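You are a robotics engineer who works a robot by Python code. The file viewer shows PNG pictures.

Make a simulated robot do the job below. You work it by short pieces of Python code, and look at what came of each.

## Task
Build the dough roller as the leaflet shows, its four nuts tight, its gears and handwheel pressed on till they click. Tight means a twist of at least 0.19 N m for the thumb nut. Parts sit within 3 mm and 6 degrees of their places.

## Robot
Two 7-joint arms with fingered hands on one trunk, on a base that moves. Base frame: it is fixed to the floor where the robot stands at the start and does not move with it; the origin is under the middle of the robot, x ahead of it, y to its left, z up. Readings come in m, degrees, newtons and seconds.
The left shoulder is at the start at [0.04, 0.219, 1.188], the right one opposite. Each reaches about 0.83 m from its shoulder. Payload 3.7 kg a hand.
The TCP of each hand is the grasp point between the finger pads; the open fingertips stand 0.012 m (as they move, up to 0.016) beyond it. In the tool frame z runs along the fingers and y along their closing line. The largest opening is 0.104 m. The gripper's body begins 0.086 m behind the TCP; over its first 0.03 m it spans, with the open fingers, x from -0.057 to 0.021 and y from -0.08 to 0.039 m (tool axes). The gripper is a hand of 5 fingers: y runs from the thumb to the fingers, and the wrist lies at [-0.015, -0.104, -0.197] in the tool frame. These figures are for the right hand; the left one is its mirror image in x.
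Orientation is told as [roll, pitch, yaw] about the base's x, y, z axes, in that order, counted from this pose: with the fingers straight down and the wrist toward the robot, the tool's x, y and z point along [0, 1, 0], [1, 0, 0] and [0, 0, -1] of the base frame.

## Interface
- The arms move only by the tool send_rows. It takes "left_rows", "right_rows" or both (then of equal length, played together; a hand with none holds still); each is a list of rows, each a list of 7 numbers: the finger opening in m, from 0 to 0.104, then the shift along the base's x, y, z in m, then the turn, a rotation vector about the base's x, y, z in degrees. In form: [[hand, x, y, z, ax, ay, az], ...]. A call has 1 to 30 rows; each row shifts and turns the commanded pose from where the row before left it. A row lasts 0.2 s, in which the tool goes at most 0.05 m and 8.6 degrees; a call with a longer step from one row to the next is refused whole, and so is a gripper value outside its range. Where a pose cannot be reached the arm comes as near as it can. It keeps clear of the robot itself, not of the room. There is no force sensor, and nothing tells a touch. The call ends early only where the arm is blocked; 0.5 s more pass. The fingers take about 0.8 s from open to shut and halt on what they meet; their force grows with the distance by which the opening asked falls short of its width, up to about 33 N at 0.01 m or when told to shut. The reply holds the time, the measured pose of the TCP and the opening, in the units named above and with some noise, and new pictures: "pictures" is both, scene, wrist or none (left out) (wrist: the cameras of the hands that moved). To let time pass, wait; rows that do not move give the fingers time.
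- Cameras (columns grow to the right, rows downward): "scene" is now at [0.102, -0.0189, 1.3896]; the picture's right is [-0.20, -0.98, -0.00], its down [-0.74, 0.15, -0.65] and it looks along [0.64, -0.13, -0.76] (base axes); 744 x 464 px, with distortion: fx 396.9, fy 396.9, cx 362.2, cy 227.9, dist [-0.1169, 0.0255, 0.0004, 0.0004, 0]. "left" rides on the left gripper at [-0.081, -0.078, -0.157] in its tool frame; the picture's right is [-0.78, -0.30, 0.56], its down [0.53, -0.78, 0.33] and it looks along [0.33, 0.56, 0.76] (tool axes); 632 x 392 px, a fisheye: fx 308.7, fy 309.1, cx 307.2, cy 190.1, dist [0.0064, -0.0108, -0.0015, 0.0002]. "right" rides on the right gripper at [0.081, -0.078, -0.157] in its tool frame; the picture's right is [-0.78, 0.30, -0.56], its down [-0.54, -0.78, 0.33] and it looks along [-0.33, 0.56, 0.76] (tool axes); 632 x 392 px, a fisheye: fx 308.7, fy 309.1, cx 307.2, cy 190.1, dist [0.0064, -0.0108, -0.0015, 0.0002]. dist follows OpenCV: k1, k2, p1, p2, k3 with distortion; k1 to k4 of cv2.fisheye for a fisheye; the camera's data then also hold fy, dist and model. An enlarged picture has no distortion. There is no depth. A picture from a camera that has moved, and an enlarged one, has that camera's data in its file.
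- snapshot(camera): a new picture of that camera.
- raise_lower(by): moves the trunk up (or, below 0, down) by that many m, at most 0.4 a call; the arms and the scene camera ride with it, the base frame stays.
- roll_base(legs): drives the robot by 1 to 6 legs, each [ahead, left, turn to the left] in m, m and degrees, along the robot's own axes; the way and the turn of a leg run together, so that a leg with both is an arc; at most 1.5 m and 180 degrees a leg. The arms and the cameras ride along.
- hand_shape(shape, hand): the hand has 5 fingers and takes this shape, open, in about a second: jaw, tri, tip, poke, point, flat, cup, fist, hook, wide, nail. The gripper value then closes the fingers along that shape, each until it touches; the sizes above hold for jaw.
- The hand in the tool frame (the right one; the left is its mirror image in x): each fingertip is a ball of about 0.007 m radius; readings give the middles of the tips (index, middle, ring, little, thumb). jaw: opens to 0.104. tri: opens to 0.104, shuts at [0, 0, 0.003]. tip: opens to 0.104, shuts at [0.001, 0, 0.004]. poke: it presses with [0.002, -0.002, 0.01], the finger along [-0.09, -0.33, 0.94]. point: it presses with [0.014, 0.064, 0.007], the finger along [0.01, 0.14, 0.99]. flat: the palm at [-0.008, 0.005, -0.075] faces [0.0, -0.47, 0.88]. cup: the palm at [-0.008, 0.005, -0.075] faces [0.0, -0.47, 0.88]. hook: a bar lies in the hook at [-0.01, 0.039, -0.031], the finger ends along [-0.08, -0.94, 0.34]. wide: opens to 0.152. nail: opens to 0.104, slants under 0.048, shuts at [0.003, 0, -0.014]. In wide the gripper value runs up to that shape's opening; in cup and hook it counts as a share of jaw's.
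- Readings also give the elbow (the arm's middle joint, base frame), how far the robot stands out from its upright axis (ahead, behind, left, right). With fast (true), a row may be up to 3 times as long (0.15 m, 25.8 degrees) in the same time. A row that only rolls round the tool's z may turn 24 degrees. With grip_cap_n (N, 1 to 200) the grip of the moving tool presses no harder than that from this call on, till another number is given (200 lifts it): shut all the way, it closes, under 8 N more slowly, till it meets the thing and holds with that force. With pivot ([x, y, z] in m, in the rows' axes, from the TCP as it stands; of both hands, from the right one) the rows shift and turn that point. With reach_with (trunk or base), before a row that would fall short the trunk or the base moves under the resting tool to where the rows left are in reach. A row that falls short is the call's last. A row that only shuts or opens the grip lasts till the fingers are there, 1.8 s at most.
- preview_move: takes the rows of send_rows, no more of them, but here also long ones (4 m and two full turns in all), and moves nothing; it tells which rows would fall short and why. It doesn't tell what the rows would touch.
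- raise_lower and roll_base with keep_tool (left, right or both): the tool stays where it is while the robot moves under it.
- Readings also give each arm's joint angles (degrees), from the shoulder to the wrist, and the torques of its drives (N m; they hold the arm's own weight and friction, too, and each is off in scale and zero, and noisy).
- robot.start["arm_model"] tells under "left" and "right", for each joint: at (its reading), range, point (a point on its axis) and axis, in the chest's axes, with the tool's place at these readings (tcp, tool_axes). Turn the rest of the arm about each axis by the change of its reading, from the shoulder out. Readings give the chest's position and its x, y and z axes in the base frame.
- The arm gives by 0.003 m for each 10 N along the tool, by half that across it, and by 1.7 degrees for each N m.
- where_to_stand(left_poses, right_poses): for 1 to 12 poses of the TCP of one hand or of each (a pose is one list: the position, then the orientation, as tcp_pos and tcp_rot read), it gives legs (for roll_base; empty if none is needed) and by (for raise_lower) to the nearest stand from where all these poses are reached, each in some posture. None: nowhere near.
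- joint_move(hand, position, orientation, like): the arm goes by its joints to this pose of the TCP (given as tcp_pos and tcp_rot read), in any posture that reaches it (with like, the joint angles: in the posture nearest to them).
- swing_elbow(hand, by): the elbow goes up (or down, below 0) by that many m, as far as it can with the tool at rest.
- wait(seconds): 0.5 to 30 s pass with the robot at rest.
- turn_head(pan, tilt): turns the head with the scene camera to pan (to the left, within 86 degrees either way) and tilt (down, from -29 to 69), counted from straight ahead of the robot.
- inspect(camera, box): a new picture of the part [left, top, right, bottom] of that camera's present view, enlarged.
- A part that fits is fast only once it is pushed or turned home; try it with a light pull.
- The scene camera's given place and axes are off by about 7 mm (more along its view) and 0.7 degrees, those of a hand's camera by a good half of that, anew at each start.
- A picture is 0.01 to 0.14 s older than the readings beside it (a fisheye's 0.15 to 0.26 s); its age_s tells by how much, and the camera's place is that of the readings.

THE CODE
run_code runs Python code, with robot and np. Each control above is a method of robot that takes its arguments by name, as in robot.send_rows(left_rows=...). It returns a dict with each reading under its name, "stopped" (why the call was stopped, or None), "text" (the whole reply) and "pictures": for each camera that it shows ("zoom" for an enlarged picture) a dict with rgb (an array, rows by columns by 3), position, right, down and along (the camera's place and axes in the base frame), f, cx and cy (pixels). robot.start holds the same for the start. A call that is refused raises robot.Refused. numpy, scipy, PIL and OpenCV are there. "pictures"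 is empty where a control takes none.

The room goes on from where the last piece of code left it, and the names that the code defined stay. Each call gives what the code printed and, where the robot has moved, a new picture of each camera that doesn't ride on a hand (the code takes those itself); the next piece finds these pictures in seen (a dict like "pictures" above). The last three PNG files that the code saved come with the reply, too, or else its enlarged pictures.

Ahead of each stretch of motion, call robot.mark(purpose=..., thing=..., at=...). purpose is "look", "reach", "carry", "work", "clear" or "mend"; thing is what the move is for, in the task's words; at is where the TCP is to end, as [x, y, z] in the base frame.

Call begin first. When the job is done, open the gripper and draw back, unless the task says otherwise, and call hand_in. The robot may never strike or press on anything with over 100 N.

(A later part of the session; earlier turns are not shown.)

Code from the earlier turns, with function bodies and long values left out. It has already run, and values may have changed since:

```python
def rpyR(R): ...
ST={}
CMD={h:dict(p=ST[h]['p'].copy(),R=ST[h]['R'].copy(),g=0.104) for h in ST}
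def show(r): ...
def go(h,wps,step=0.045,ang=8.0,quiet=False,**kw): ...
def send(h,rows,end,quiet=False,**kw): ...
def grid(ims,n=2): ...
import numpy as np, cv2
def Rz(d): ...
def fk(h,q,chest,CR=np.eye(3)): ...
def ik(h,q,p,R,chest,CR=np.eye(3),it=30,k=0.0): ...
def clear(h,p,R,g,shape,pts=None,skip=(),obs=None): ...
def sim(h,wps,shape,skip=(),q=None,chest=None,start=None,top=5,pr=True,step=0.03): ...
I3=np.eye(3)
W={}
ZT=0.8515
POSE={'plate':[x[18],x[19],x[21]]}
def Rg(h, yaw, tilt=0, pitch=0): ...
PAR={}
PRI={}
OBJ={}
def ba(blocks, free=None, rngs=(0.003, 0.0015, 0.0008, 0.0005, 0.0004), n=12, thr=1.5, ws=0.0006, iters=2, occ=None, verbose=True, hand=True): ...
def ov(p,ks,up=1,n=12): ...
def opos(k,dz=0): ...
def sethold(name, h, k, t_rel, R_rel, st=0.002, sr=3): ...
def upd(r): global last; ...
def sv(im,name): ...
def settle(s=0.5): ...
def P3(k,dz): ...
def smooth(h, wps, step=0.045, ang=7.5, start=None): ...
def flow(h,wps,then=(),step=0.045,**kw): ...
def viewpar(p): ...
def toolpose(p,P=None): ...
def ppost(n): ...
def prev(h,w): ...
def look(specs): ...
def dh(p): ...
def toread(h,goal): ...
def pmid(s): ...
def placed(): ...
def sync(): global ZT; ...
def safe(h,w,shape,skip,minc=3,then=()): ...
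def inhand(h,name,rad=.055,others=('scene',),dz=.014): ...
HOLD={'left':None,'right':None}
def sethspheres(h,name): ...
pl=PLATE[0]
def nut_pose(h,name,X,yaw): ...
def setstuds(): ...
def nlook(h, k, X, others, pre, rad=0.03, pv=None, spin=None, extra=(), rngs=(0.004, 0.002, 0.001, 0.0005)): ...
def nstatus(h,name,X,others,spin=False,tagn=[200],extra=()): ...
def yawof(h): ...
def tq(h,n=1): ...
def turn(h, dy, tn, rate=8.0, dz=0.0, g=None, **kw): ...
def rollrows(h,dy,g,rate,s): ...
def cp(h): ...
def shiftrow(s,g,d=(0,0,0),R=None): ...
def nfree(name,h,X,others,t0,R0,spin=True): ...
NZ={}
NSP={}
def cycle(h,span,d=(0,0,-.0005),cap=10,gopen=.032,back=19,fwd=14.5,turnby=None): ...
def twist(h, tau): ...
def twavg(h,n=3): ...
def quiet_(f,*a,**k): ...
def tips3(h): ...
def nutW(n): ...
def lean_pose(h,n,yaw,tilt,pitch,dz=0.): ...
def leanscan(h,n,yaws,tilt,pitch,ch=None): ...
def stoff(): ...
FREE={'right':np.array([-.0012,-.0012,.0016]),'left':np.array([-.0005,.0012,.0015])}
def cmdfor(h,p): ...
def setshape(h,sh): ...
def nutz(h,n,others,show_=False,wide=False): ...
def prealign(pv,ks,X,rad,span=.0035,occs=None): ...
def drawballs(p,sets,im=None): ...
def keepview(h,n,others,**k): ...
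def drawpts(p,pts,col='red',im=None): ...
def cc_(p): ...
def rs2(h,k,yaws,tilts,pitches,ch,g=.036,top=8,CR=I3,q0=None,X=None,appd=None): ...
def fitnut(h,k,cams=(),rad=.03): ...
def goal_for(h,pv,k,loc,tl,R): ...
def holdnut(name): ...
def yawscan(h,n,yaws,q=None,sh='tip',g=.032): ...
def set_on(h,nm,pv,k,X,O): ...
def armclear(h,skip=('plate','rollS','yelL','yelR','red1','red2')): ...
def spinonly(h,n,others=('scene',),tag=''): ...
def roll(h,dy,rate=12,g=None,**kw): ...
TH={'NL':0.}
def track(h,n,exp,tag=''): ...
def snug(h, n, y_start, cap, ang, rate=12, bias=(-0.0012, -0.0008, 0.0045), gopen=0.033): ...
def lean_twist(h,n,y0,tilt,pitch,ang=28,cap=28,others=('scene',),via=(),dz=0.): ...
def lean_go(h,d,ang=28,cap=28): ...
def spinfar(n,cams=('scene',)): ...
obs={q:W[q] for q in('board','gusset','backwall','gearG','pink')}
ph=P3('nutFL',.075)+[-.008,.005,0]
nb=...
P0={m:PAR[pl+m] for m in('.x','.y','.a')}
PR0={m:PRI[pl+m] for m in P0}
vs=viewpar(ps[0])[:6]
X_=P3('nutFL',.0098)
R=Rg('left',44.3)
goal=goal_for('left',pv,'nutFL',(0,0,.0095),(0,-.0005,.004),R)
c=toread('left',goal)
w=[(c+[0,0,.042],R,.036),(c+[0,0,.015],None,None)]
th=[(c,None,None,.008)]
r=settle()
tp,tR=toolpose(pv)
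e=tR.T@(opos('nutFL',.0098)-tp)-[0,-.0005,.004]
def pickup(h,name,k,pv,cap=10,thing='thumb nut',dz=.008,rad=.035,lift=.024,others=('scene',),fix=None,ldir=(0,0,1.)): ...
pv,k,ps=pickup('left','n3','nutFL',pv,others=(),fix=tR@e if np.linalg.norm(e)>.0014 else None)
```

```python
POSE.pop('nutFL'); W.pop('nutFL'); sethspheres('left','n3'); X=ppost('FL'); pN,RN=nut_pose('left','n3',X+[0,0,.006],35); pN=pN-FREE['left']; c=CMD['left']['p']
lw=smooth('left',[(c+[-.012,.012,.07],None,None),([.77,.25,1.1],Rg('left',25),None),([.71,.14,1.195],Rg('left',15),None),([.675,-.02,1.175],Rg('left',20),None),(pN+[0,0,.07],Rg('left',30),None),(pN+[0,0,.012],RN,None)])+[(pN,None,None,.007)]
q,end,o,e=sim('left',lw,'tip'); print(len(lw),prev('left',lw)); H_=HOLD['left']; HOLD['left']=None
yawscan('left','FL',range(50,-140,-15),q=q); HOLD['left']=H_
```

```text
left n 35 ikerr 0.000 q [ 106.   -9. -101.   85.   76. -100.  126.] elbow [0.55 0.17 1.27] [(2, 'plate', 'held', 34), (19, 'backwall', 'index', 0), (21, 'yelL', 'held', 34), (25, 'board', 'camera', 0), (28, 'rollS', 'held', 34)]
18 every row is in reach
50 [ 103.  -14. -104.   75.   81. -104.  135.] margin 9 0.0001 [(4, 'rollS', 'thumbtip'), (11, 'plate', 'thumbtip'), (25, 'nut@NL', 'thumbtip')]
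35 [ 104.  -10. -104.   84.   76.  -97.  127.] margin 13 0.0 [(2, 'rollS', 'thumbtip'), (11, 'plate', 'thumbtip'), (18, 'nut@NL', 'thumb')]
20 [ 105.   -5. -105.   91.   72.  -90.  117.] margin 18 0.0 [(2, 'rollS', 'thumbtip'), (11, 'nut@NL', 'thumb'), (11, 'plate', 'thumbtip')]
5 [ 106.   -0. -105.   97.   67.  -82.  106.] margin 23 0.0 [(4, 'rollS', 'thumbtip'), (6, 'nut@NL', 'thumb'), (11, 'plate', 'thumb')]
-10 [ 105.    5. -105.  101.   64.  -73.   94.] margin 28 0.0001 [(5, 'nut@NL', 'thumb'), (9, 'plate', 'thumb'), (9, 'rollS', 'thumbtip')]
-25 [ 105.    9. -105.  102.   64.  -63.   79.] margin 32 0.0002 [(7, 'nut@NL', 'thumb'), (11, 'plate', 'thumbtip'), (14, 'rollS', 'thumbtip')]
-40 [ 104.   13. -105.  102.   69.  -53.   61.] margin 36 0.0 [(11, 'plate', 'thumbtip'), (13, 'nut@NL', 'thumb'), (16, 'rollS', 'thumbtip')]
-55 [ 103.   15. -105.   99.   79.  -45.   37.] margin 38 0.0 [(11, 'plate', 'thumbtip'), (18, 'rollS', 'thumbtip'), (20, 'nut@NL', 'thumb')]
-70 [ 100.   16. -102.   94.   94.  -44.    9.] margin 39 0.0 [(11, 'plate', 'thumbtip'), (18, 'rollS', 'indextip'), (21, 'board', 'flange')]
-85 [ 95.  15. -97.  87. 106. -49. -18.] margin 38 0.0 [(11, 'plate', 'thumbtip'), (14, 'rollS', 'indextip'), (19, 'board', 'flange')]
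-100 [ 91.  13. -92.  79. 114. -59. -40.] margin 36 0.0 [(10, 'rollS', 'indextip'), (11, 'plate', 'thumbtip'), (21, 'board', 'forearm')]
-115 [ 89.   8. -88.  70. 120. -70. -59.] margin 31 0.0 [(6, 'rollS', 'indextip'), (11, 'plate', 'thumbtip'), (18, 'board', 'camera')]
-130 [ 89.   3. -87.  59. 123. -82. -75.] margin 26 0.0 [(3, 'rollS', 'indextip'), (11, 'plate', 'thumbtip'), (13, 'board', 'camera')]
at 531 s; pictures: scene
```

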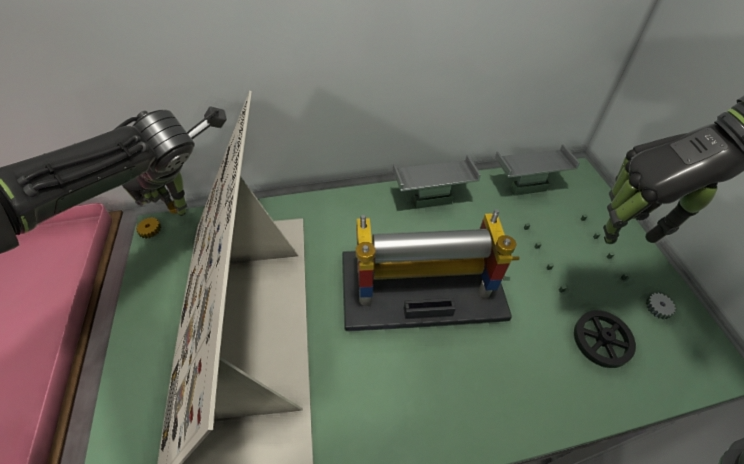

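```python
pN,RN=nut_pose('left','n3',X+[0,0,.006],55); pN=pN-FREE['left']
lw=smooth('left',[(c+[-.012,.012,.07],None,None),([.77,.25,1.1],Rg('left',30),None),([.71,.14,1.195],Rg('left',25),None),([.675,-.02,1.175],Rg('left',35),None),(pN+[0,0,.07],Rg('left',50),None),(pN+[0,0,.012],RN,None)])+[(pN,None,None,.007)]
q,end,o,e=sim('left',lw,'tip',skip=('plate',)); assert o[0][0]>12 and prev('left',lw).startswith('every')
robot.mark(purpose='carry',thing='thumb nut',at=pN.round(4).tolist())
r=go('left',lw,ang=8.5,quiet=True); r=settle(); print(r['left_joint angles'],tips3('left'))
O=('scene','right'); nm,pv,k,ps,off,tl,slip=nstatus('left','n3',X,O,spin=True)
sv(grid([ov(p,p['ks'],n=5) for p in ps],2),'a.png')
```

```text
left n 35 ikerr 0.000 q [ 107.  -16. -104.   73.   85. -106.  138.] elbow [0.54 0.14 1.27] [(19, 'backwall', 'index', 0), (21, 'yelL', 'held', 34), (25, 'board', 'camera', 0), (28, 'rollS', 'held', 34), (32, 'nut@NL', 'held', 34)]
[104.0, -14.0, -100.0, 74.1, 81.3, -109.2, 138.4] [[-0.0004, 0.0168, 0.005], [0.0074, -0.0036, -0.059], [0.0017, -0.0172, 0.0028]]
[('n3_21', 'l', 141, 0.11), ('studs', 'l', 8, 0.09), ('p_yel', 'l', 57, 0.13), ('studs', 'l', 7, 0.05), ('plate', 'l', 67, 0.25), ('n3_21', 's', 86, 0.17), ('studs', 's', 12, 0.07), ('p_yel', 's', 66, 0.26), ('studs', 's', 31, 0.07), ('plate', 's', 73, 0.26), ('n3_21', 'r', 67, 0.23), ('studs', 'r', 36, 0.1), ('p_yel', 'r', 71, 0.1), ('studs', 'r', 36, 0.09), ('plate', 'r', 50, 0.18)]
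off [-0.71 -0.46  6.59] lean [-0.65  0.18] spin 33.7 in hand [-0.22  0.23 15.34] slip [-0.75 -0.46 -1.26] gap 0.0173
at 536 s; pictures: scene, a.png
```

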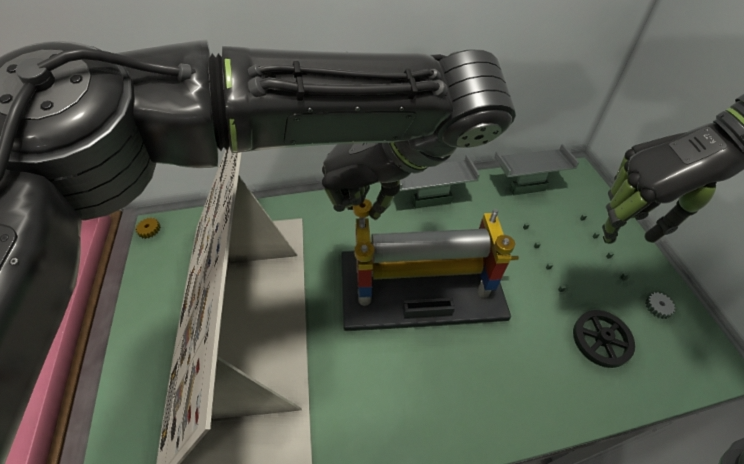

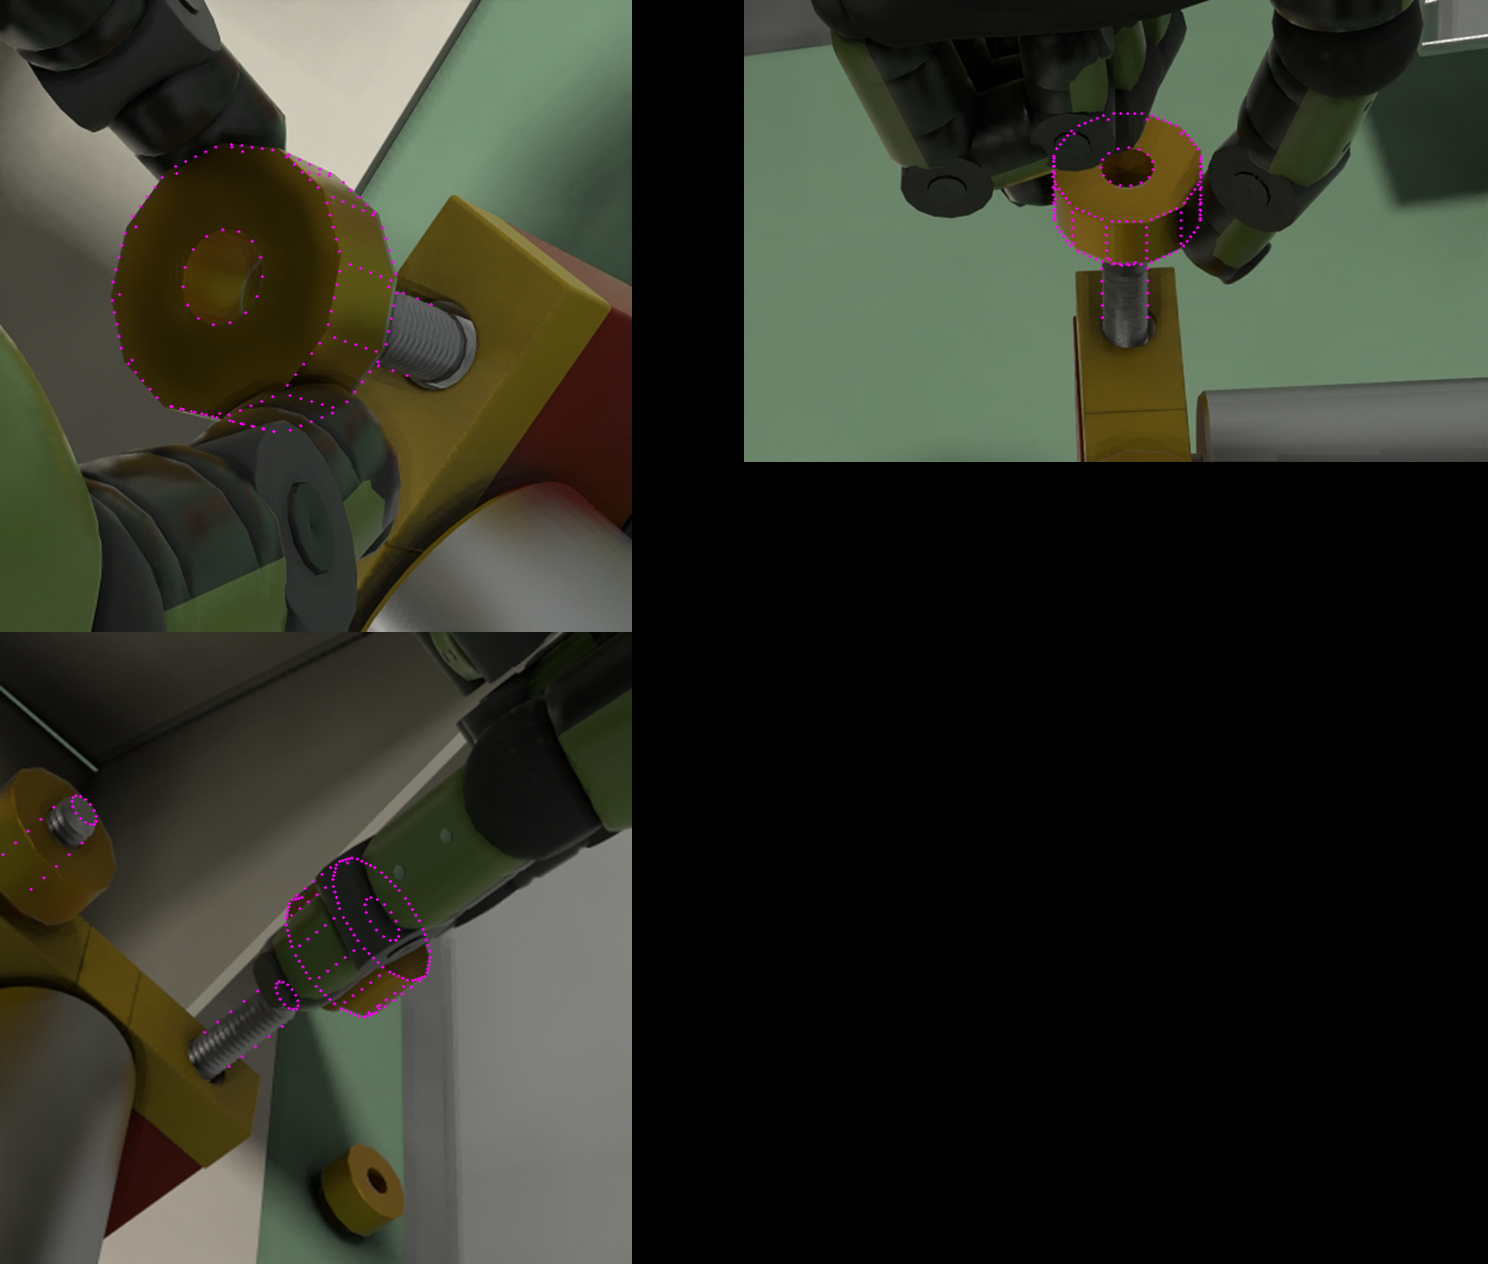

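```python
ok,nm,pv,k,ps,off=set_on('left',nm,pv,k,X,O); print(ok,((ST['left']['p']-CMD['left']['p'])*1000).round(1))
assert ok and off[2]<-15.5
HOLD['left']=None; NZ['FL']=off[2]/1000; NSP['FL']=3.
y0=yawof('left'); w=[(CMD['left']['p']-[0,0,.004],Rg('left',y),None) for y in(y0,y0-60,y0-120,y0-180)]
q,end,o,e=sim('left',w,'tip',skip=('plate','rollS','yelL','red1','nut@NL')); assert o[0][0]>=10
robot.mark(purpose='work',thing='thumb nut',at=ST['left']['p'].round(4).tolist())
s=cp('left'); rows=shiftrow(s,0.,np.array([0,0,-.0006]),Rg('left',y0)); rows+=rollrows('left',-180,0.,15,s); print(robot.preview_move(left_rows=rows)['text'].split('\n')[0])
r=send('left',rows,s,quiet=True); r=settle(); print(r['left_joint angles'],armclear('left'),((ST['left']['p']-CMD['left']['p'])*1000).round(1))
NZ['FL']-=.0005; ps=spinonly('left','FL'); sv(grid([ov(p,p['ks'],n=5) for p in ps],2),'a.png')
```

```text
off [ 0.06 -0.23  2.28] lean [-0.29  0.74] spin 37.0 in hand [-0.99 -0.39 14.58] slip [-0.77 -0.62 -0.76] gap 0.0181
off [ 0.35  0.23 -6.36] lean [ 3.65 -3.8 ] spin 36.5 in hand [-0.5  -0.59 14.56] slip [ 0.49 -0.2  -0.02] gap 0.0182
[14.11  0.47  5.42 -2.05 -0.7  -0.31 -0.03]
off [ -0.13   0.28 -16.56] lean [ 0.61 -1.2 ] spin 39.3 in hand [-0.72 -0.83 14.05] slip [-0.22 -0.24 -0.5 ] gap 0.0181
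True [-2.9  1.1  1.9]
left n 31 ikerr 0.000 q [ 87.   4. -85.  62. 119. -79. -70.] elbow [0.56 0.24 1.18] [(14, 'board', 'camera', 30), (45, 'rollG', 'thumbtip', 0), (54, 'blue1', 'indextip', 0), (74, 'gusset', 'forearm', 30), (82, 'spM', 'indextip', 0)]
every row is in reach
[85.7, 4.7, -80.2, 63.7, 116.1, -81.6, -67.5] [(17, 'board', 'forearm'), (48, 'rollG', 'indextip')] [-1.1  0.7  1.7]
 yaw -125.1 spin 8.1 z -17.09 twist 0.134 nut in tool [-0.2 -0.9  3.4] idx [ 0.3 16.3  3.3] thumb [  0.2 -18.    2.1] [(137, 0.11), (151, 0.12)]
at 544 s; pictures: scene, a.png
```

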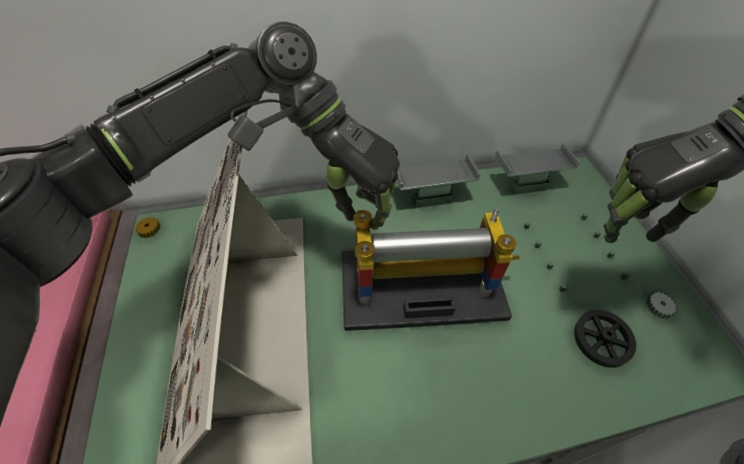

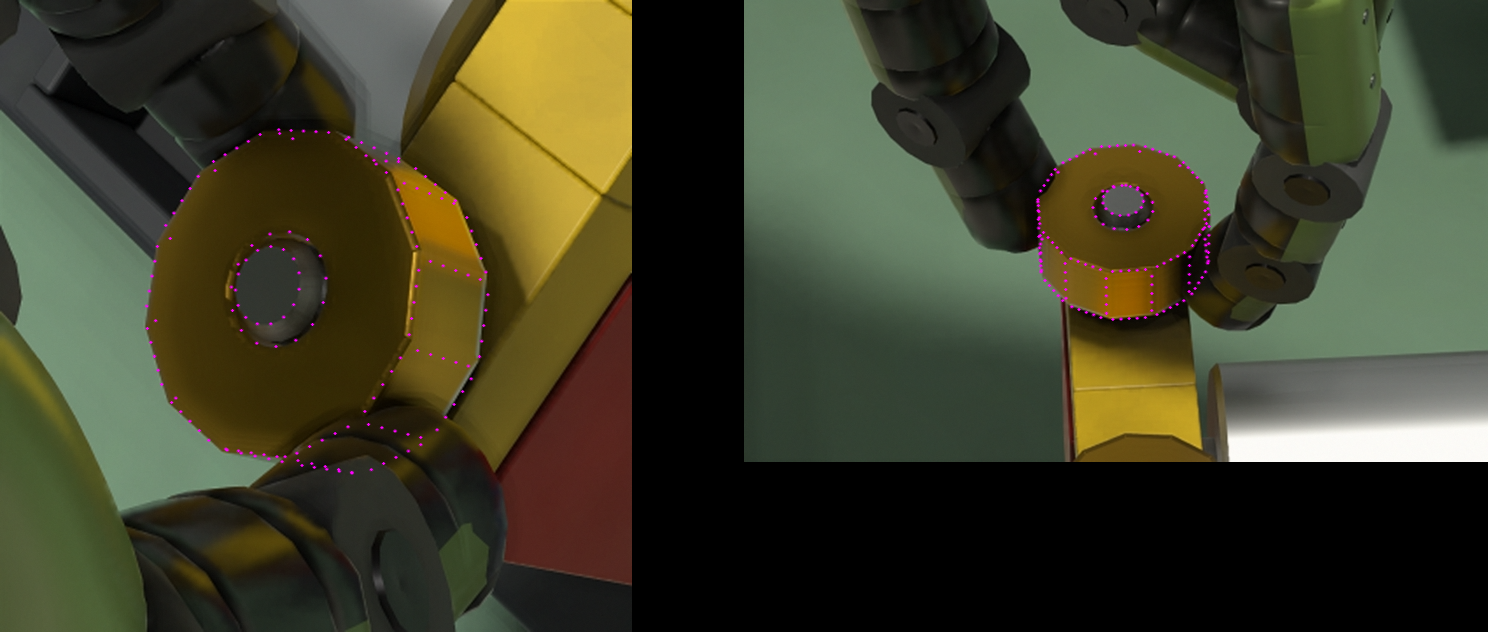

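```python
cycle('left',180,(0,0,-.0003),gopen=.033,back=20,fwd=15); print(armclear('left'),round(twist('left',tq('left')),3))
cycle('left',180,(0,0,-.0003),gopen=.033,back=20,fwd=15,turnby=117); print('free',round(twist('left',tq('left')),3),tq('left'))
s=cp('left'); ex=s['R'][:,0].copy(); r=send('left',shiftrow(s,0.,ex*.003),s,quiet=True,grip_cap_n=16); print('side load',round(twist('left',tq('left')),3),tq('left'),tips3('left'))
s=cp('left'); rows=shiftrow(s,0.,-ex*.003)+rollrows('left',-63,0.,13,s); r=send('left',rows,s,quiet=True,grip_cap_n=10); print(armclear('left'),round(twist('left',tq('left')),3))
for i in range(2):
    cycle('left',180,(0,0,-.0003),gopen=.033,back=20,fwd=15); ac=armclear('left'); print(ac,round(twist('left',tq('left')),3))
    if ac[0][0]<8: break
r=settle(); NZ['FL']-=.0024; ps=spinonly('left','FL'); sv(grid([ov(p,p['ks'],n=5) for p in ps],2),'a.png')
```

```text
dt 7.2 err [-1.9  1.8  0.6] rot [-0.2, -0.4, -125.1] gap 0.0216 [16.27 -2.02  6.5   1.06  1.01 -0.05  0.03]
[(16, 'board', 'camera'), (46, 'rollG', 'indextip')] 0.115
dt 6.1 err [-0.6  1.6  2.1] rot [0.1, -0.3, -62.2] gap 0.0214 [16.27 -2.46  8.39  0.04  0.16  0.86 -0.05]
free 0.209 [16.27 -2.46  8.39  0.04  0.16  0.86 -0.05]
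side load 0.264 [16.11 -0.05  8.63 -1.82 -0.41  0.75 -0.19] [[0.0001, 0.0172, 0.0037], [0.0078, -0.0031, -0.0573], [-0.0003, -0.0167, 0.0034]]
[(17, 'board', 'camera'), (48, 'rollG', 'indextip')] 0.102
dt 6.9 err [-1.   1.4  2.4] rot [-0.1, -0.4, -125.4] gap 0.0186 [16.61 -1.78  7.25  1.17  1.13 -0.14  0.  ]
[(17, 'board', 'camera'), (47, 'rollG', 'indextip')] 0.176
dt 7.0 err [-0.7  1.5  1.7] rot [0.0, -0.2, -125.5] gap 0.0195 [16.89 -2.14  6.23  1.08  0.89 -0.12  0.02]
[(16, 'board', 'camera'), (46, 'rollG', 'indextip')] 0.117
 yaw -125.4 spin 15.9 z -19.62 twist 0.145 nut in tool [-0.4 -0.8  4.2] idx [ 0.1 17.2  3.7] thumb [  0.  -18.1   2.7] [(139, 0.11), (137, 0.14)]
at 574 s; pictures: scene, a.png
```

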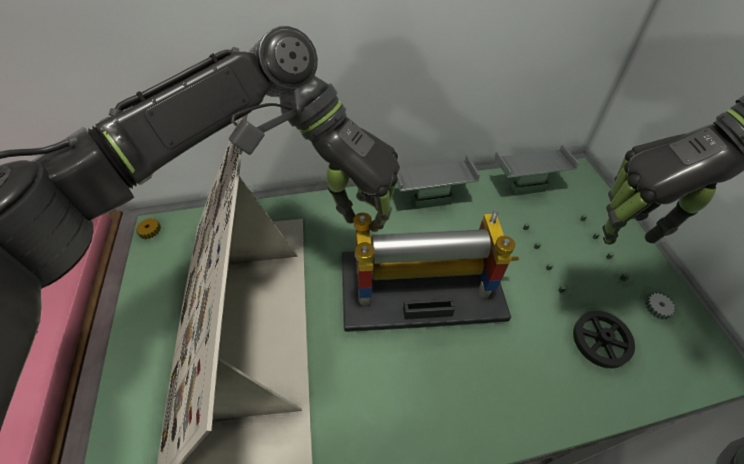

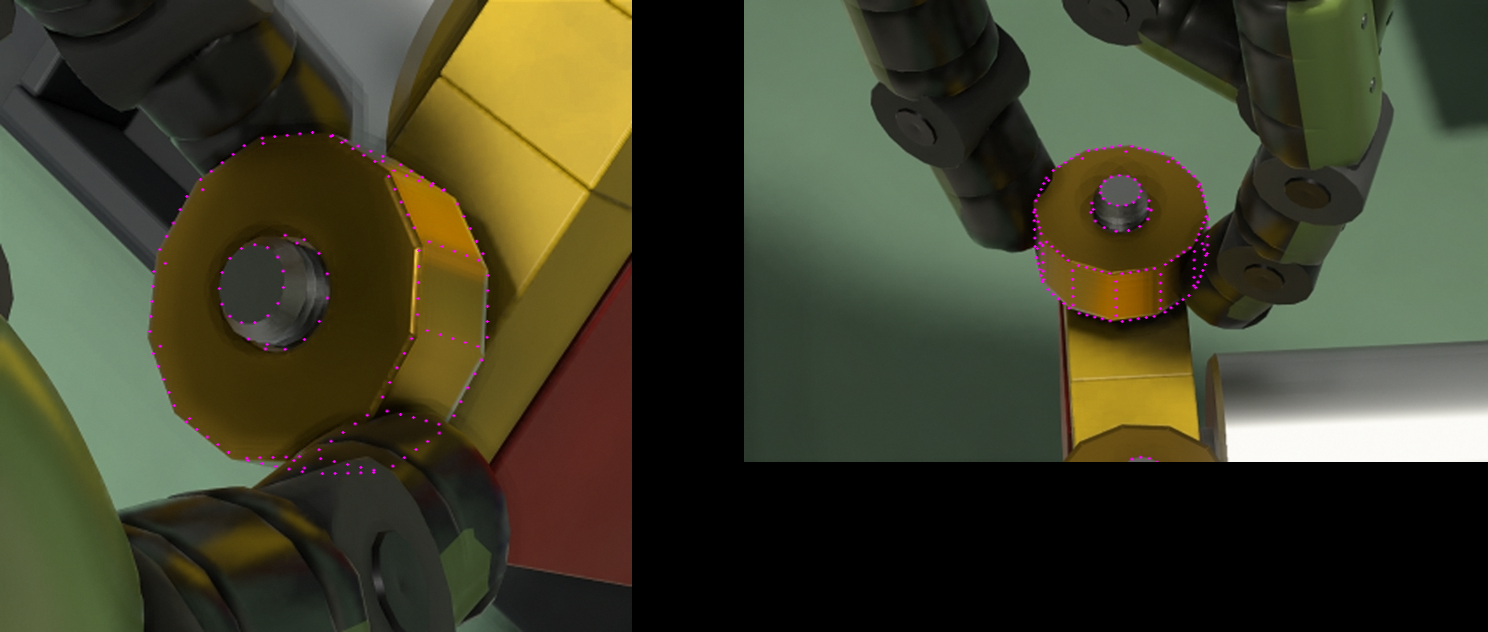

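```python
cycle('left',180,(0,0,-.0001),gopen=.033,back=20,fwd=15); print(armclear('left'),round(twist('left',tq('left')),3)); r=settle(); NZ['FL']-=.0006; ps=spinonly('left','FL')
cycle('left',90,(0,0,0),gopen=.033,back=18,fwd=12,turnby=60); print(round(twist('left',tq('left')),3)); r=settle(); ps=spinonly('left','FL')
sv(grid([ov(p,p['ks'],n=5) for p in ps],2),'a.png')
```

```text
dt 7.2 err [-0.9  1.3  1.7] rot [-0.2, -0.3, -125.4] gap 0.02 [16.99 -2.21  6.68  0.92  0.93 -0.1   0.  ]
[(15, 'board', 'forearm'), (46, 'rollG', 'indextip')] 0.144
 yaw -125.3 spin 15.6 z -20.28 twist 0.151 nut in tool [-0.3 -1.1  4.7] idx [-0.5 15.7  3.7] thumb [  0.  -18.1   2.7] [(137, 0.11), (131, 0.13)]
dt 4.5 err [-1.3  0.4  1.4] rot [-0.1, -0.2, -95.2] gap 0.0187 [15.57 -1.48  7.66  0.8   1.06  0.2  -0.07]
0.314
 yaw -95.1 spin 17.0 z -20.44 twist 0.272 nut in tool [-1.  -0.9  5.1] idx [-0.1 17.6  4.5] thumb [ -1.  -18.1   2.4] [(131, 0.07), (140, 0.1)]
at 587 s; pictures: scene, a.png
```

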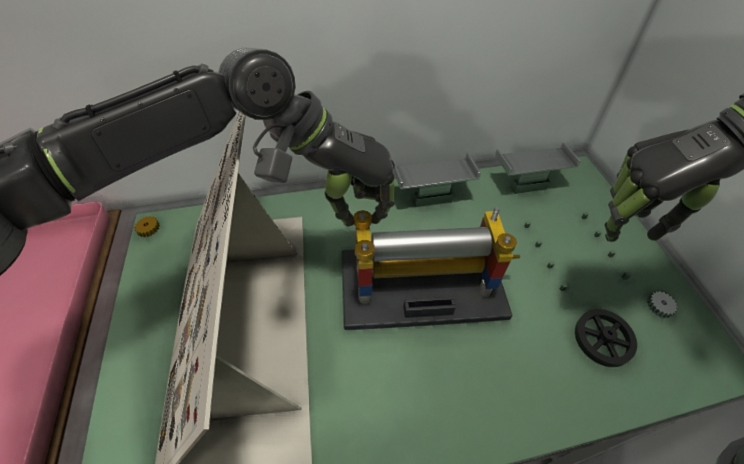

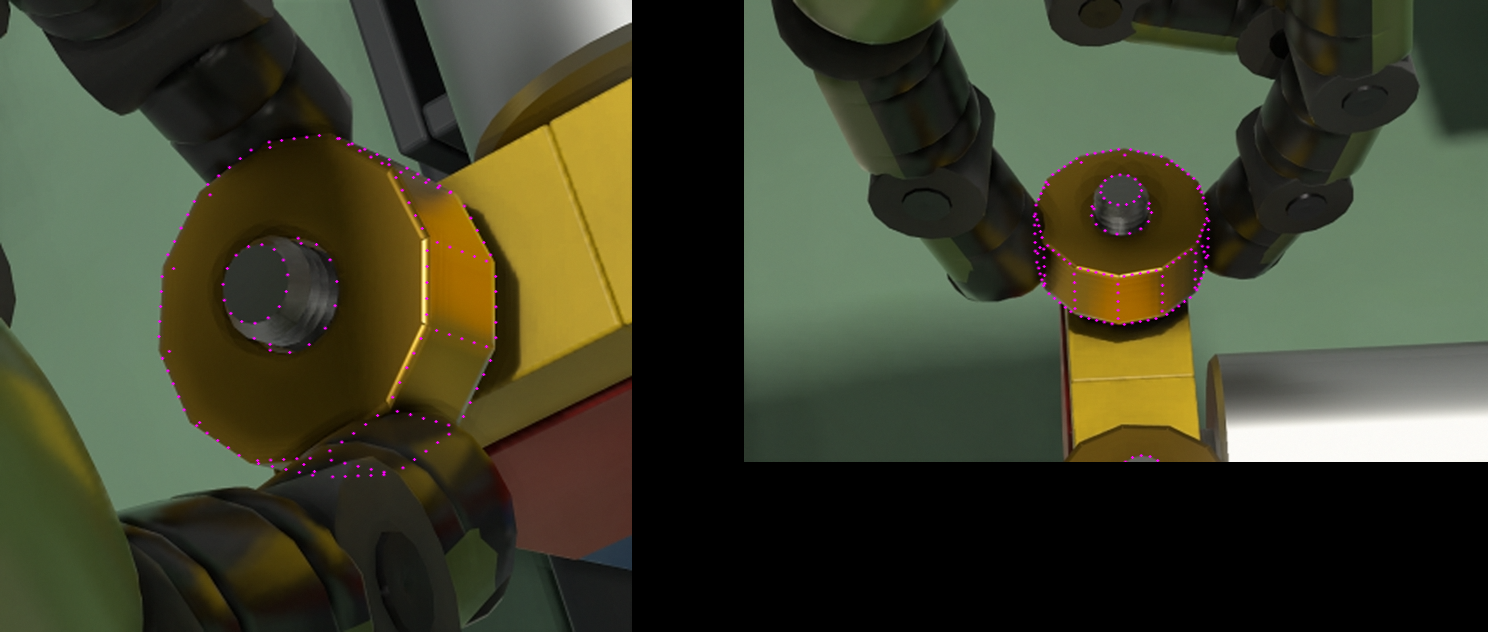

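```python
TH['FL']=0.
def snug(h,n,ycentre,cap,ang,rate=15,bias=(-.0012,-.0008,.0048),gopen=.033,pre=0.):
    # open, swing back onto a pair of flats, pinch, twist, read, open
    ys=ycentre+((NSP[n]+15+pre-ycentre+15)%30-15)
    s=cp(h); rows=(shiftrow(s,gopen) if s['g']<.02 else [])+rollrows(h,ys-yawof(h),gopen,15,s); r=send(h,rows,s,quiet=True); r=settle(); d,ps=track(h,n,0,'ready'); base=twist(h,tq(h))
    tp,tR=toolpose(ps[0]); e=(ppost(n)+[0,0,NZ[n]+.0103]-tp)-tR@np.array(bias); s=cp(h); rows=[]
    if np.linalg.norm(e)>.0008: rows+=shiftrow(s,gopen,e)
    rows+=shiftrow(s,0.)*3; rows+=rollrows(h,-ang,0.,rate,s); r=send(h,rows,s,quiet=True,grip_cap_n=cap); t1=twist(h,tq(h)); tp_=last[h+'_fingertips']; T1=tq(h); er=(ST[h]['p']-CMD[h]['p'])*1000; ry=rpyR(ST[h]['R'])[2]-yawof(h)
    r=go(h,[(None,None,gopen+.001)],quiet=True); r=settle(); print('TWIST',round(t1,3),'before',round(base,3),'after',round(twist(h,tq(h)),3),tp_[0],tp_[4],T1,tq(h),'err',er.round(1),round(ry,2))
    return track(h,n,-ang/3,'open')
for i in range(3):
    d,ps=snug('left','FL',-60,40,30)
    if d>-5: break
sv(grid([ov(p,p['ks'],n=5) for p in ps],2),'a.png')
```

```text
ready yaw -58.3 spin 15.1 z -20.26 twist 0.24 nut in tool [-0.9 -0.7  4.8] idx [ 0.3 22.6  3.7] thumb [  0.1 -25.3   2.9] [(156, 0.1), (138, 0.13)]
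    turned -1.9 total -1.9
TWIST 0.364 before 0.24 after 0.167 [0.0001, 0.0173, 0.0027] [-0.0053, -0.0148, 0.0017] [15.88 -3.09  8.95  0.89  1.22  0.95 -0.06] [16.01 -0.9   7.66 -0.42  0.33  0.68 -0.07] err [ 1.1  2.  -0. ] -0.29
open yaw -88.5 spin 2.0 z -20.33 twist 0.167 nut in tool [-0.5 -0.5  5.2] idx [-0.9 24.3  4.3] thumb [ -0.7 -25.    3.1] [(159, 0.09), (158, 0.11)]
    turned -13.1 total -15.0
ready yaw -73.4 spin 3.2 z -20.3 twist 0.267 nut in tool [-0.7 -0.4  5. ] idx [-0.6 24.2  4.1] thumb [ -0.1 -23.6   3.2] [(152, 0.07), (161, 0.1)]
    turned 1.2 total -13.8
TWIST 0.448 before 0.267 after 0.185 [0.0002, 0.0175, 0.0032] [-0.0068, -0.0152, 0.0014] [16.2  -3.95  7.95  1.89  1.78 -0.25 -0.06] [16.13 -1.18  7.48 -0.01  0.55  0.53 -0.09] err [1.7 1.  0.3] 0.14
open yaw -103.2 spin 23.9 z -20.35 twist 0.185 nut in tool [-0.7 -0.9  5.2] idx [ 0.1 24.9  4.4] thumb [ -0.7 -25.3   3.5] [(160, 0.1), (148, 0.11)]
    turned -9.3 total -23.1
ready yaw -51.5 spin 22.8 z -20.28 twist 0.222 nut in tool [-1.2 -0.4  5.2] idx [ 0.1 24.9  4.4] thumb [  0.1 -24.    2.8] [(156, 0.07), (116, 0.12)]
    turned -1.2 total -24.2
TWIST 0.364 before 0.222 after 0.142 [0.0002, 0.0162, 0.0045] [-0.01, -0.015, 0.0014] [15.14 -4.33  8.74  2.57  1.59  1.    0.05] [15.78 -1.37  7.67 -0.63  0.2   0.74 -0.05] err [2.4 2.6 1.7] 0.28
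open yaw -81.3 spin 13.2 z -20.36 twist 0.142 nut in tool [-0.2 -0.7  5.2] idx [ 0.1 25.1  3.2] thumb [ -1.  -24.5   2.7] [(159, 0.08), (157, 0.1)]
    turned -9.6 total -33.8
at 604 s; pictures: scene, a.png
```

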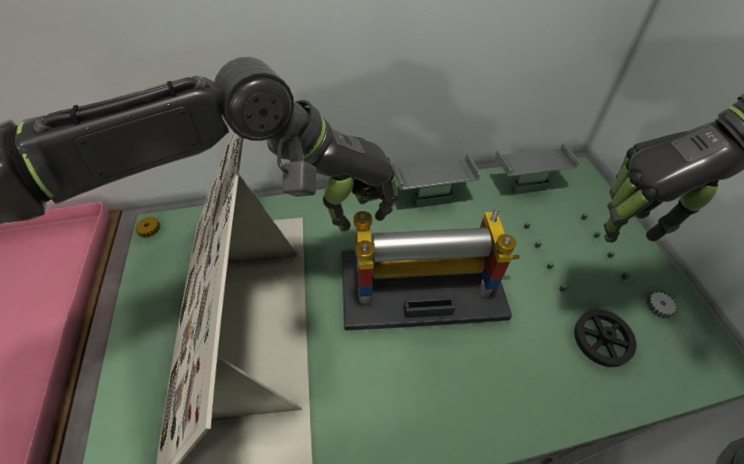

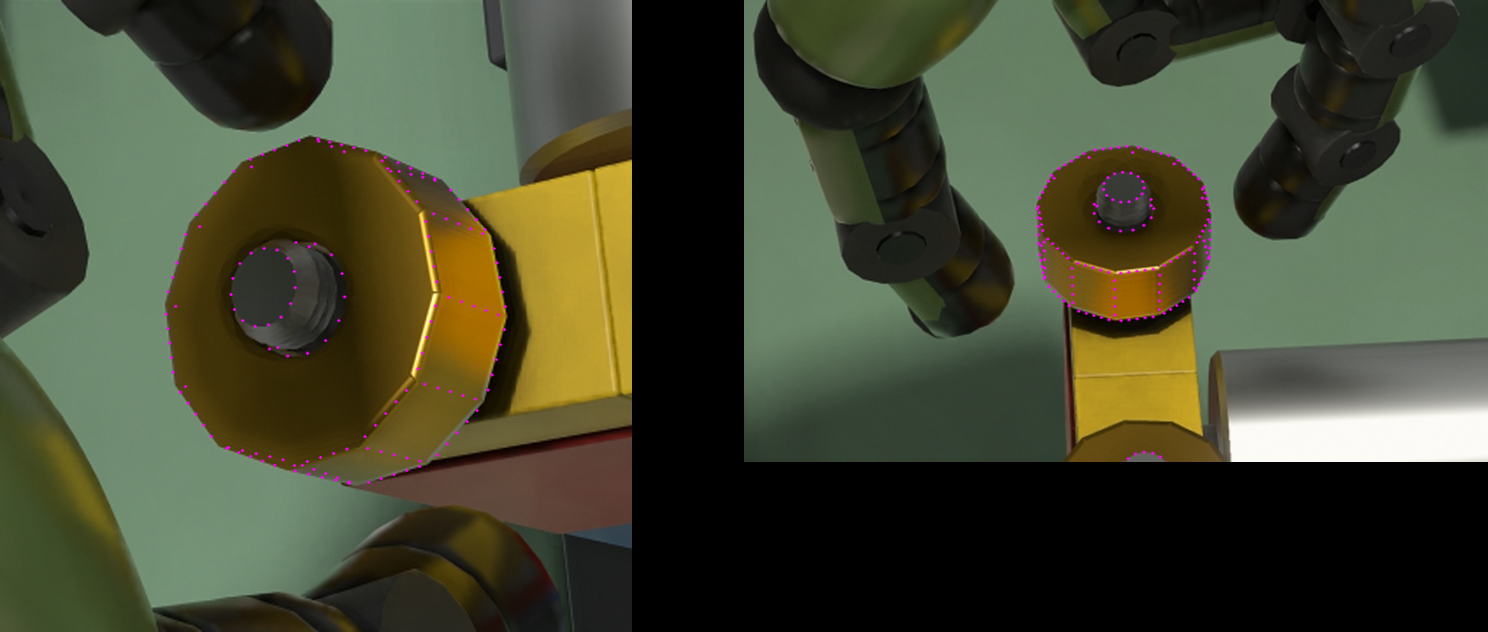

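```python
def snug(h,n,ycentre,cap,ang,rate=15,bias=(-.0012,-.0008,.0048),gopen=.033,pre=0.,drag=0.):
    ys=ycentre+((NSP[n]+15+pre-ycentre+15)%30-15)
    s=cp(h); rows=(shiftrow(s,gopen) if s['g']<.02 else [])+rollrows(h,ys-yawof(h),gopen,15,s); r=send(h,rows,s,quiet=True); r=settle(); d,ps=track(h,n,0,'ready'); base=twist(h,tq(h))
    tp,tR=toolpose(ps[0]); e=(ppost(n)+[0,0,NZ[n]+.0103]-tp)-tR@np.array(bias); s=cp(h); rows=[]
    if np.linalg.norm(e)>.0008: rows+=shiftrow(s,gopen,e)
    rows+=shiftrow(s,0.)*3; rows+=rollrows(h,-ang/2,0.,rate,s); dv=-drag*(Rz(-ang/2)@s['R'][:,0])
    if drag: rows+=shiftrow(s,0.,dv)
    rows+=rollrows(h,-ang/2,0.,rate,s); r=send(h,rows,s,quiet=True,grip_cap_n=cap); t1=twist(h,tq(h)); tp_=last[h+'_fingertips']; T1=tq(h); er=(ST[h]['p']-CMD[h]['p'])*1000; ry=rpyR(ST[h]['R'])[2]-yawof(h)
    r=go(h,[(CMD[h]['p']-dv,None,gopen+.002)],quiet=True); r=settle(); print('TWIST',round(t1,3),'before',round(base,3),'after',round(twist(h,tq(h)),3),tp_[0],tp_[4],T1,tq(h),'err',er.round(1),round(ry,2))
    return track(h,n,-ang/2.5,'open')
d,ps=snug('left','FL',-60,40,30,drag=.002,bias=(-.002,-.0008,.0048))
sv(grid([ov(p,p['ks'],n=5) for p in ps],2),'a.png')
```

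```text
ready yaw -62.0 spin 10.8 z -20.34 twist 0.246 nut in tool [-1.  -0.3  4.5] idx [ 0.6 24.3  3.3] thumb [ -0.4 -23.5   3. ] [(154, 0.09), (140, 0.12)]
    turned -2.4 total -36.2
TWIST 0.352 before 0.246 after 0.168 [0.0003, 0.0175, 0.0042] [-0.0068, -0.0148, 0.0016] [15.06 -4.24  8.17  2.87  1.84  0.37  0.06] [16.17 -1.04  7.64 -0.42  0.4   0.64 -0.07] err [3.  1.8 1.8] 0.03
open yaw -92.1 spin 4.1 z -20.32 twist 0.168 nut in tool [-2.7 -0.4  5.2] idx [-0.3 25.2  3.4] thumb [  0.4 -25.3   2.8] [(160, 0.09), (165, 0.12)]
    turned -6.7 total -42.9
at 610 s; pictures: scene, a.png
```

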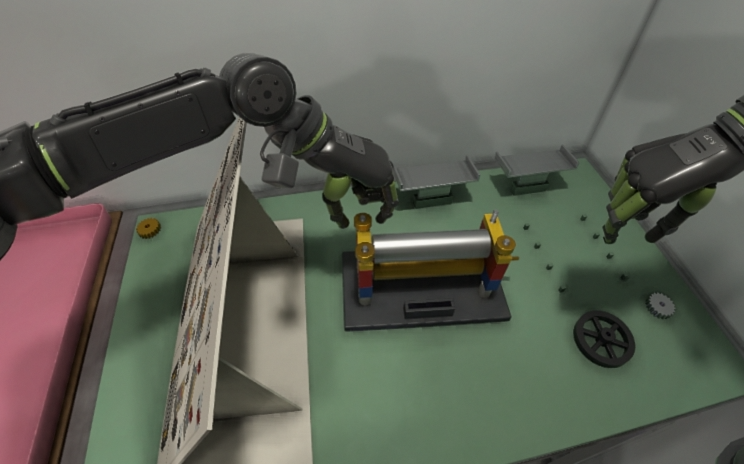

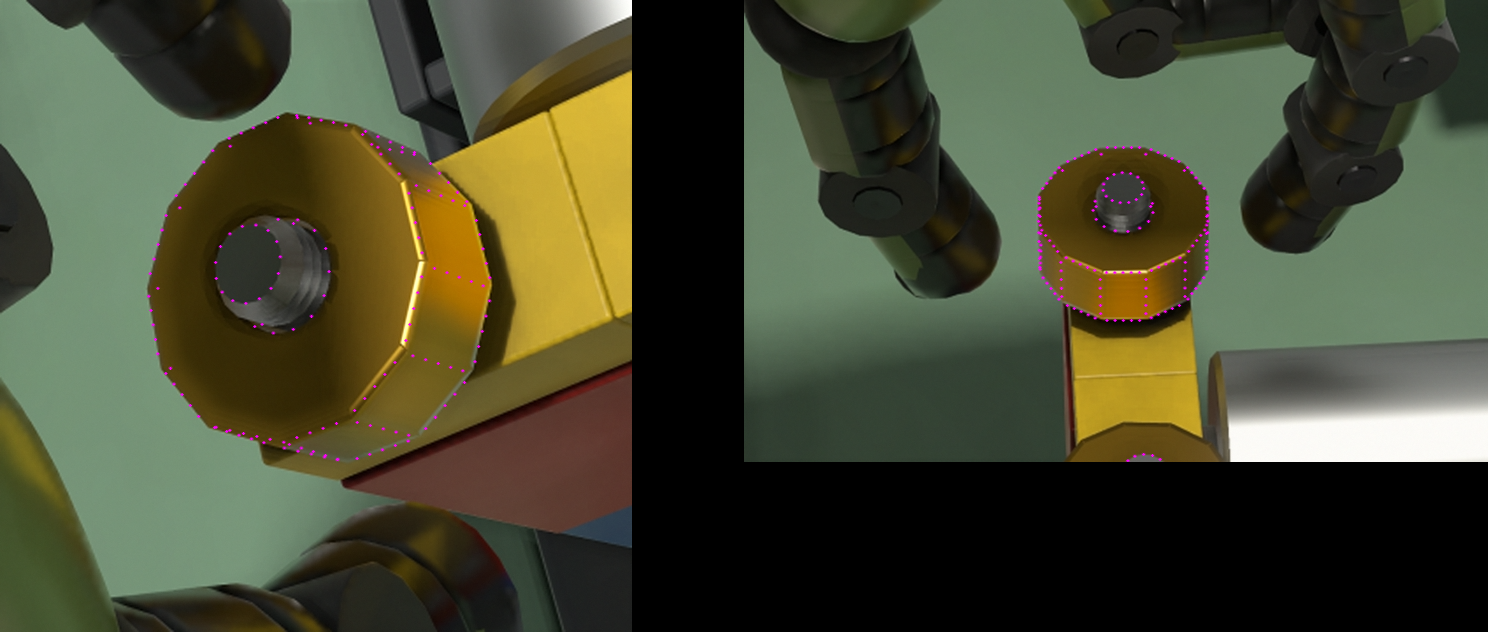

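```python
d,ps=snug('left','FL',-55,40,44,rate=22,bias=(-.002,-.0008,.0048))
sv(grid([ov(p,p['ks'],n=5) for p in ps],2),'a.png')
```

```text
ready yaw -41.1 spin 3.5 z -20.29 twist 0.172 nut in tool [-1.2 -1.6  4.9] idx [-0.2 22.7  3.4] thumb [ -0.7 -23.8   3.7] [(150, 0.08), (104, 0.11)]
    turned -0.5 total -43.5
TWIST 0.428 before 0.172 after 0.157 [0.0, 0.0163, 0.0043] [-0.0092, -0.0137, 0.0013] [14.99 -6.43  9.14  4.12  2.66  1.06  0.19] [15.74 -1.3   7.69 -0.37  0.28  0.71 -0.06] err [5.6 3.9 0.4] 0.44
open yaw -85.0 spin 3.7 z -20.35 twist 0.157 nut in tool [-1.4 -0.2  4.8] idx [-0.8 24.4  3.4] thumb [ -0.3 -24.7   2.1] [(157, 0.11), (169, 0.13)]
    turned -29.8 total -73.3
at 616 s; pictures: scene, a.png
```

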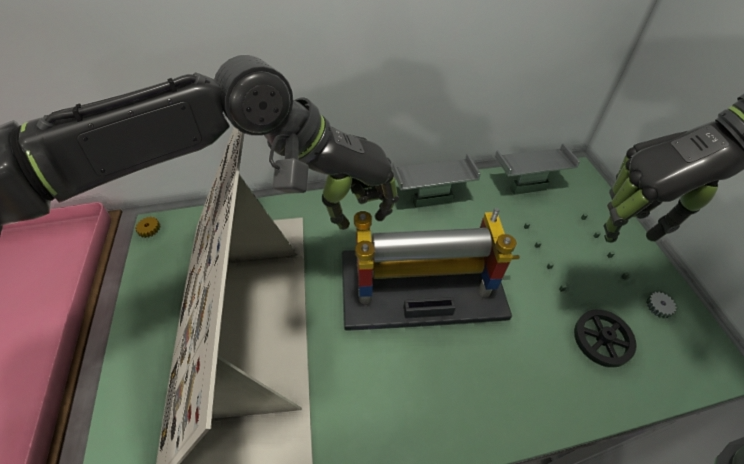

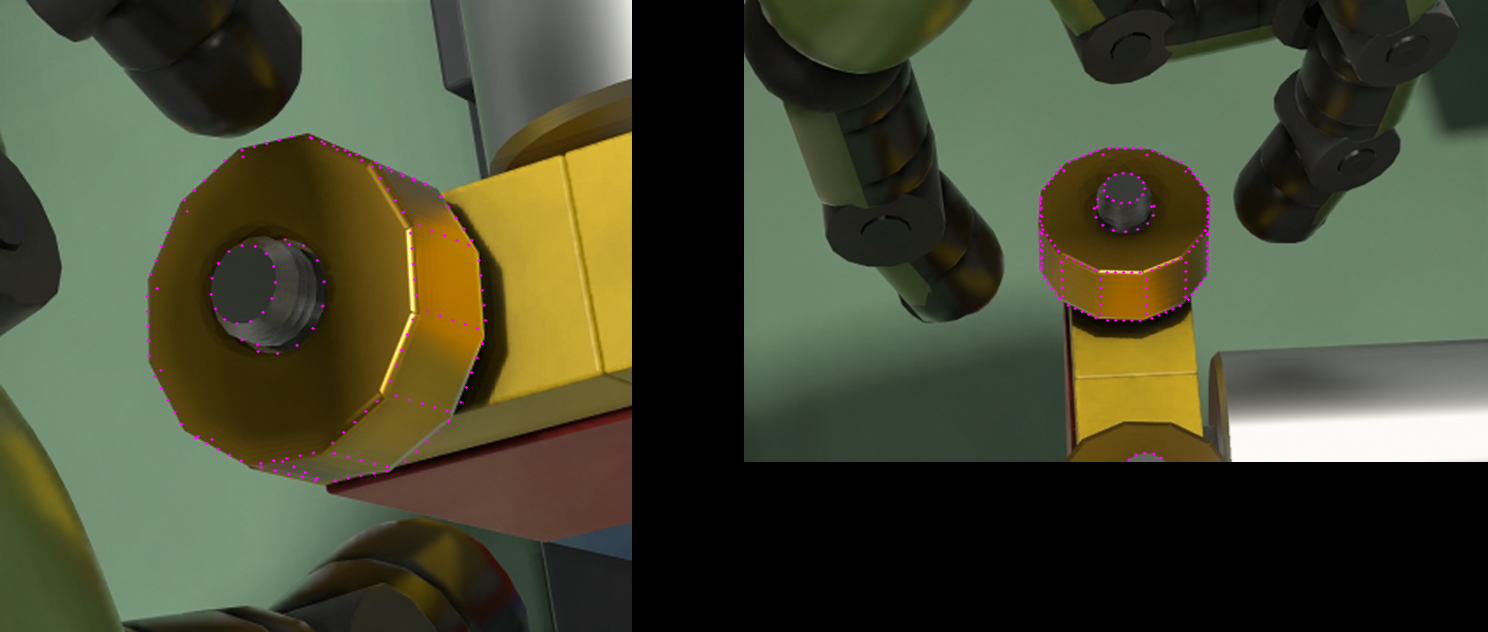

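```python
NZ['FL']=-.0204; nutW('FL')
def scanpose(h,X,yaws,tilts,pitches,ch,g=.056,sh='tip',skip=(),q0=None,top=5,tl=(0,-.0005,.004),CR=I3):
    rg=np.array(robot.start['arm_model'][h]['range']); out=[]; q0=last[h+'_joint angles'] if q0 is None else q0; ch=np.array(ch,float)
    for y in yaws:
        for t in tilts:
            for pi in pitches:
                R=Rg(h,y,t,pi); p=np.array(X)-R@np.array(tl); q,e=ik(h,q0,p,R,ch,CR,it=50); m=np.minimum(q-rg[:,0],rg[:,1]-q); m[3]=min(m[3],q[3]-15)
                if e>.001: continue
                pts=fk(h,q,ch,CR)[2]; c2=[c for c in clear(h,p,R,g,sh,pts,tuple(skip)) if not(c[1]=='table' and 'tip' in c[2])][0]
                out.append((round(float(min(c2[0],25)+min(m.min(),12)-.08*abs(t)-.5*abs(pi)),1),np.round(X,3).tolist(),y,t,pi,c2,np.round(q).tolist()))
    out.sort(reverse=True)
    for o in out[:top]: print(o)
    return out
for ch_ in([.206,.019,1.186],[.14,.019,1.186]):
    print(ch_)
    for X_ in([.40,-.08],[.46,-.06],[.46,-.12],[.5,-.03]):
        o=scanpose('left',X_+[ZT+.008],range(-60,61,20),(0,),(0,),ch_,top=1,q0=[111,2,-111,107,65,-71,106])
```

```text
[0.206, 0.019, 1.186]
(-6.0, [0.4, -0.08, 0.864], -20, 0, 0, (-6, 'board', 'forearm'), [96.0, -23.0, -119.0, 128.0, 48.0, -90.0, 140.0])
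(-5.2, [0.46, -0.06, 0.864], 0, 0, 0, (-11, 'board', 'forearm'), [96.0, -17.0, -119.0, 123.0, 56.0, -92.0, 147.0])
(5.0, [0.46, -0.12, 0.864], -20, 0, 0, (2, 'board', 'forearm'), [98.0, -20.0, -118.0, 117.0, 50.0, -80.0, 129.0])
(-11.3, [0.5, -0.03, 0.864], 20, 0, 0, (-22, 'board', 'forearm'), [95.0, -12.0, -118.0, 118.0, 64.0, -95.0, 154.0])
[0.14, 0.019, 1.186]
(1.0, [0.4, -0.08, 0.864], 0, 0, 0, (-3, 'board', 'forearm'), [96.0, -19.0, -118.0, 118.0, 57.0, -91.0, 144.0])
(-1.6, [0.46, -0.06, 0.864], 20, 0, 0, (-10, 'board', 'forearm'), [96.0, -15.0, -117.0, 109.0, 65.0, -92.0, 148.0])
(10.0, [0.46, -0.12, 0.864], 0, 0, 0, (6, 'board', 'forearm'), [97.0, -19.0, -117.0, 104.0, 58.0, -83.0, 132.0])
(-5.0, [0.5, -0.03, 0.864], 40, 0, 0, (-17, 'board', 'forearm'), [94.0, -11.0, -117.0, 101.0, 72.0, -96.0, 155.0])
at 616 s; pictures: none, as the robot has not moved
```

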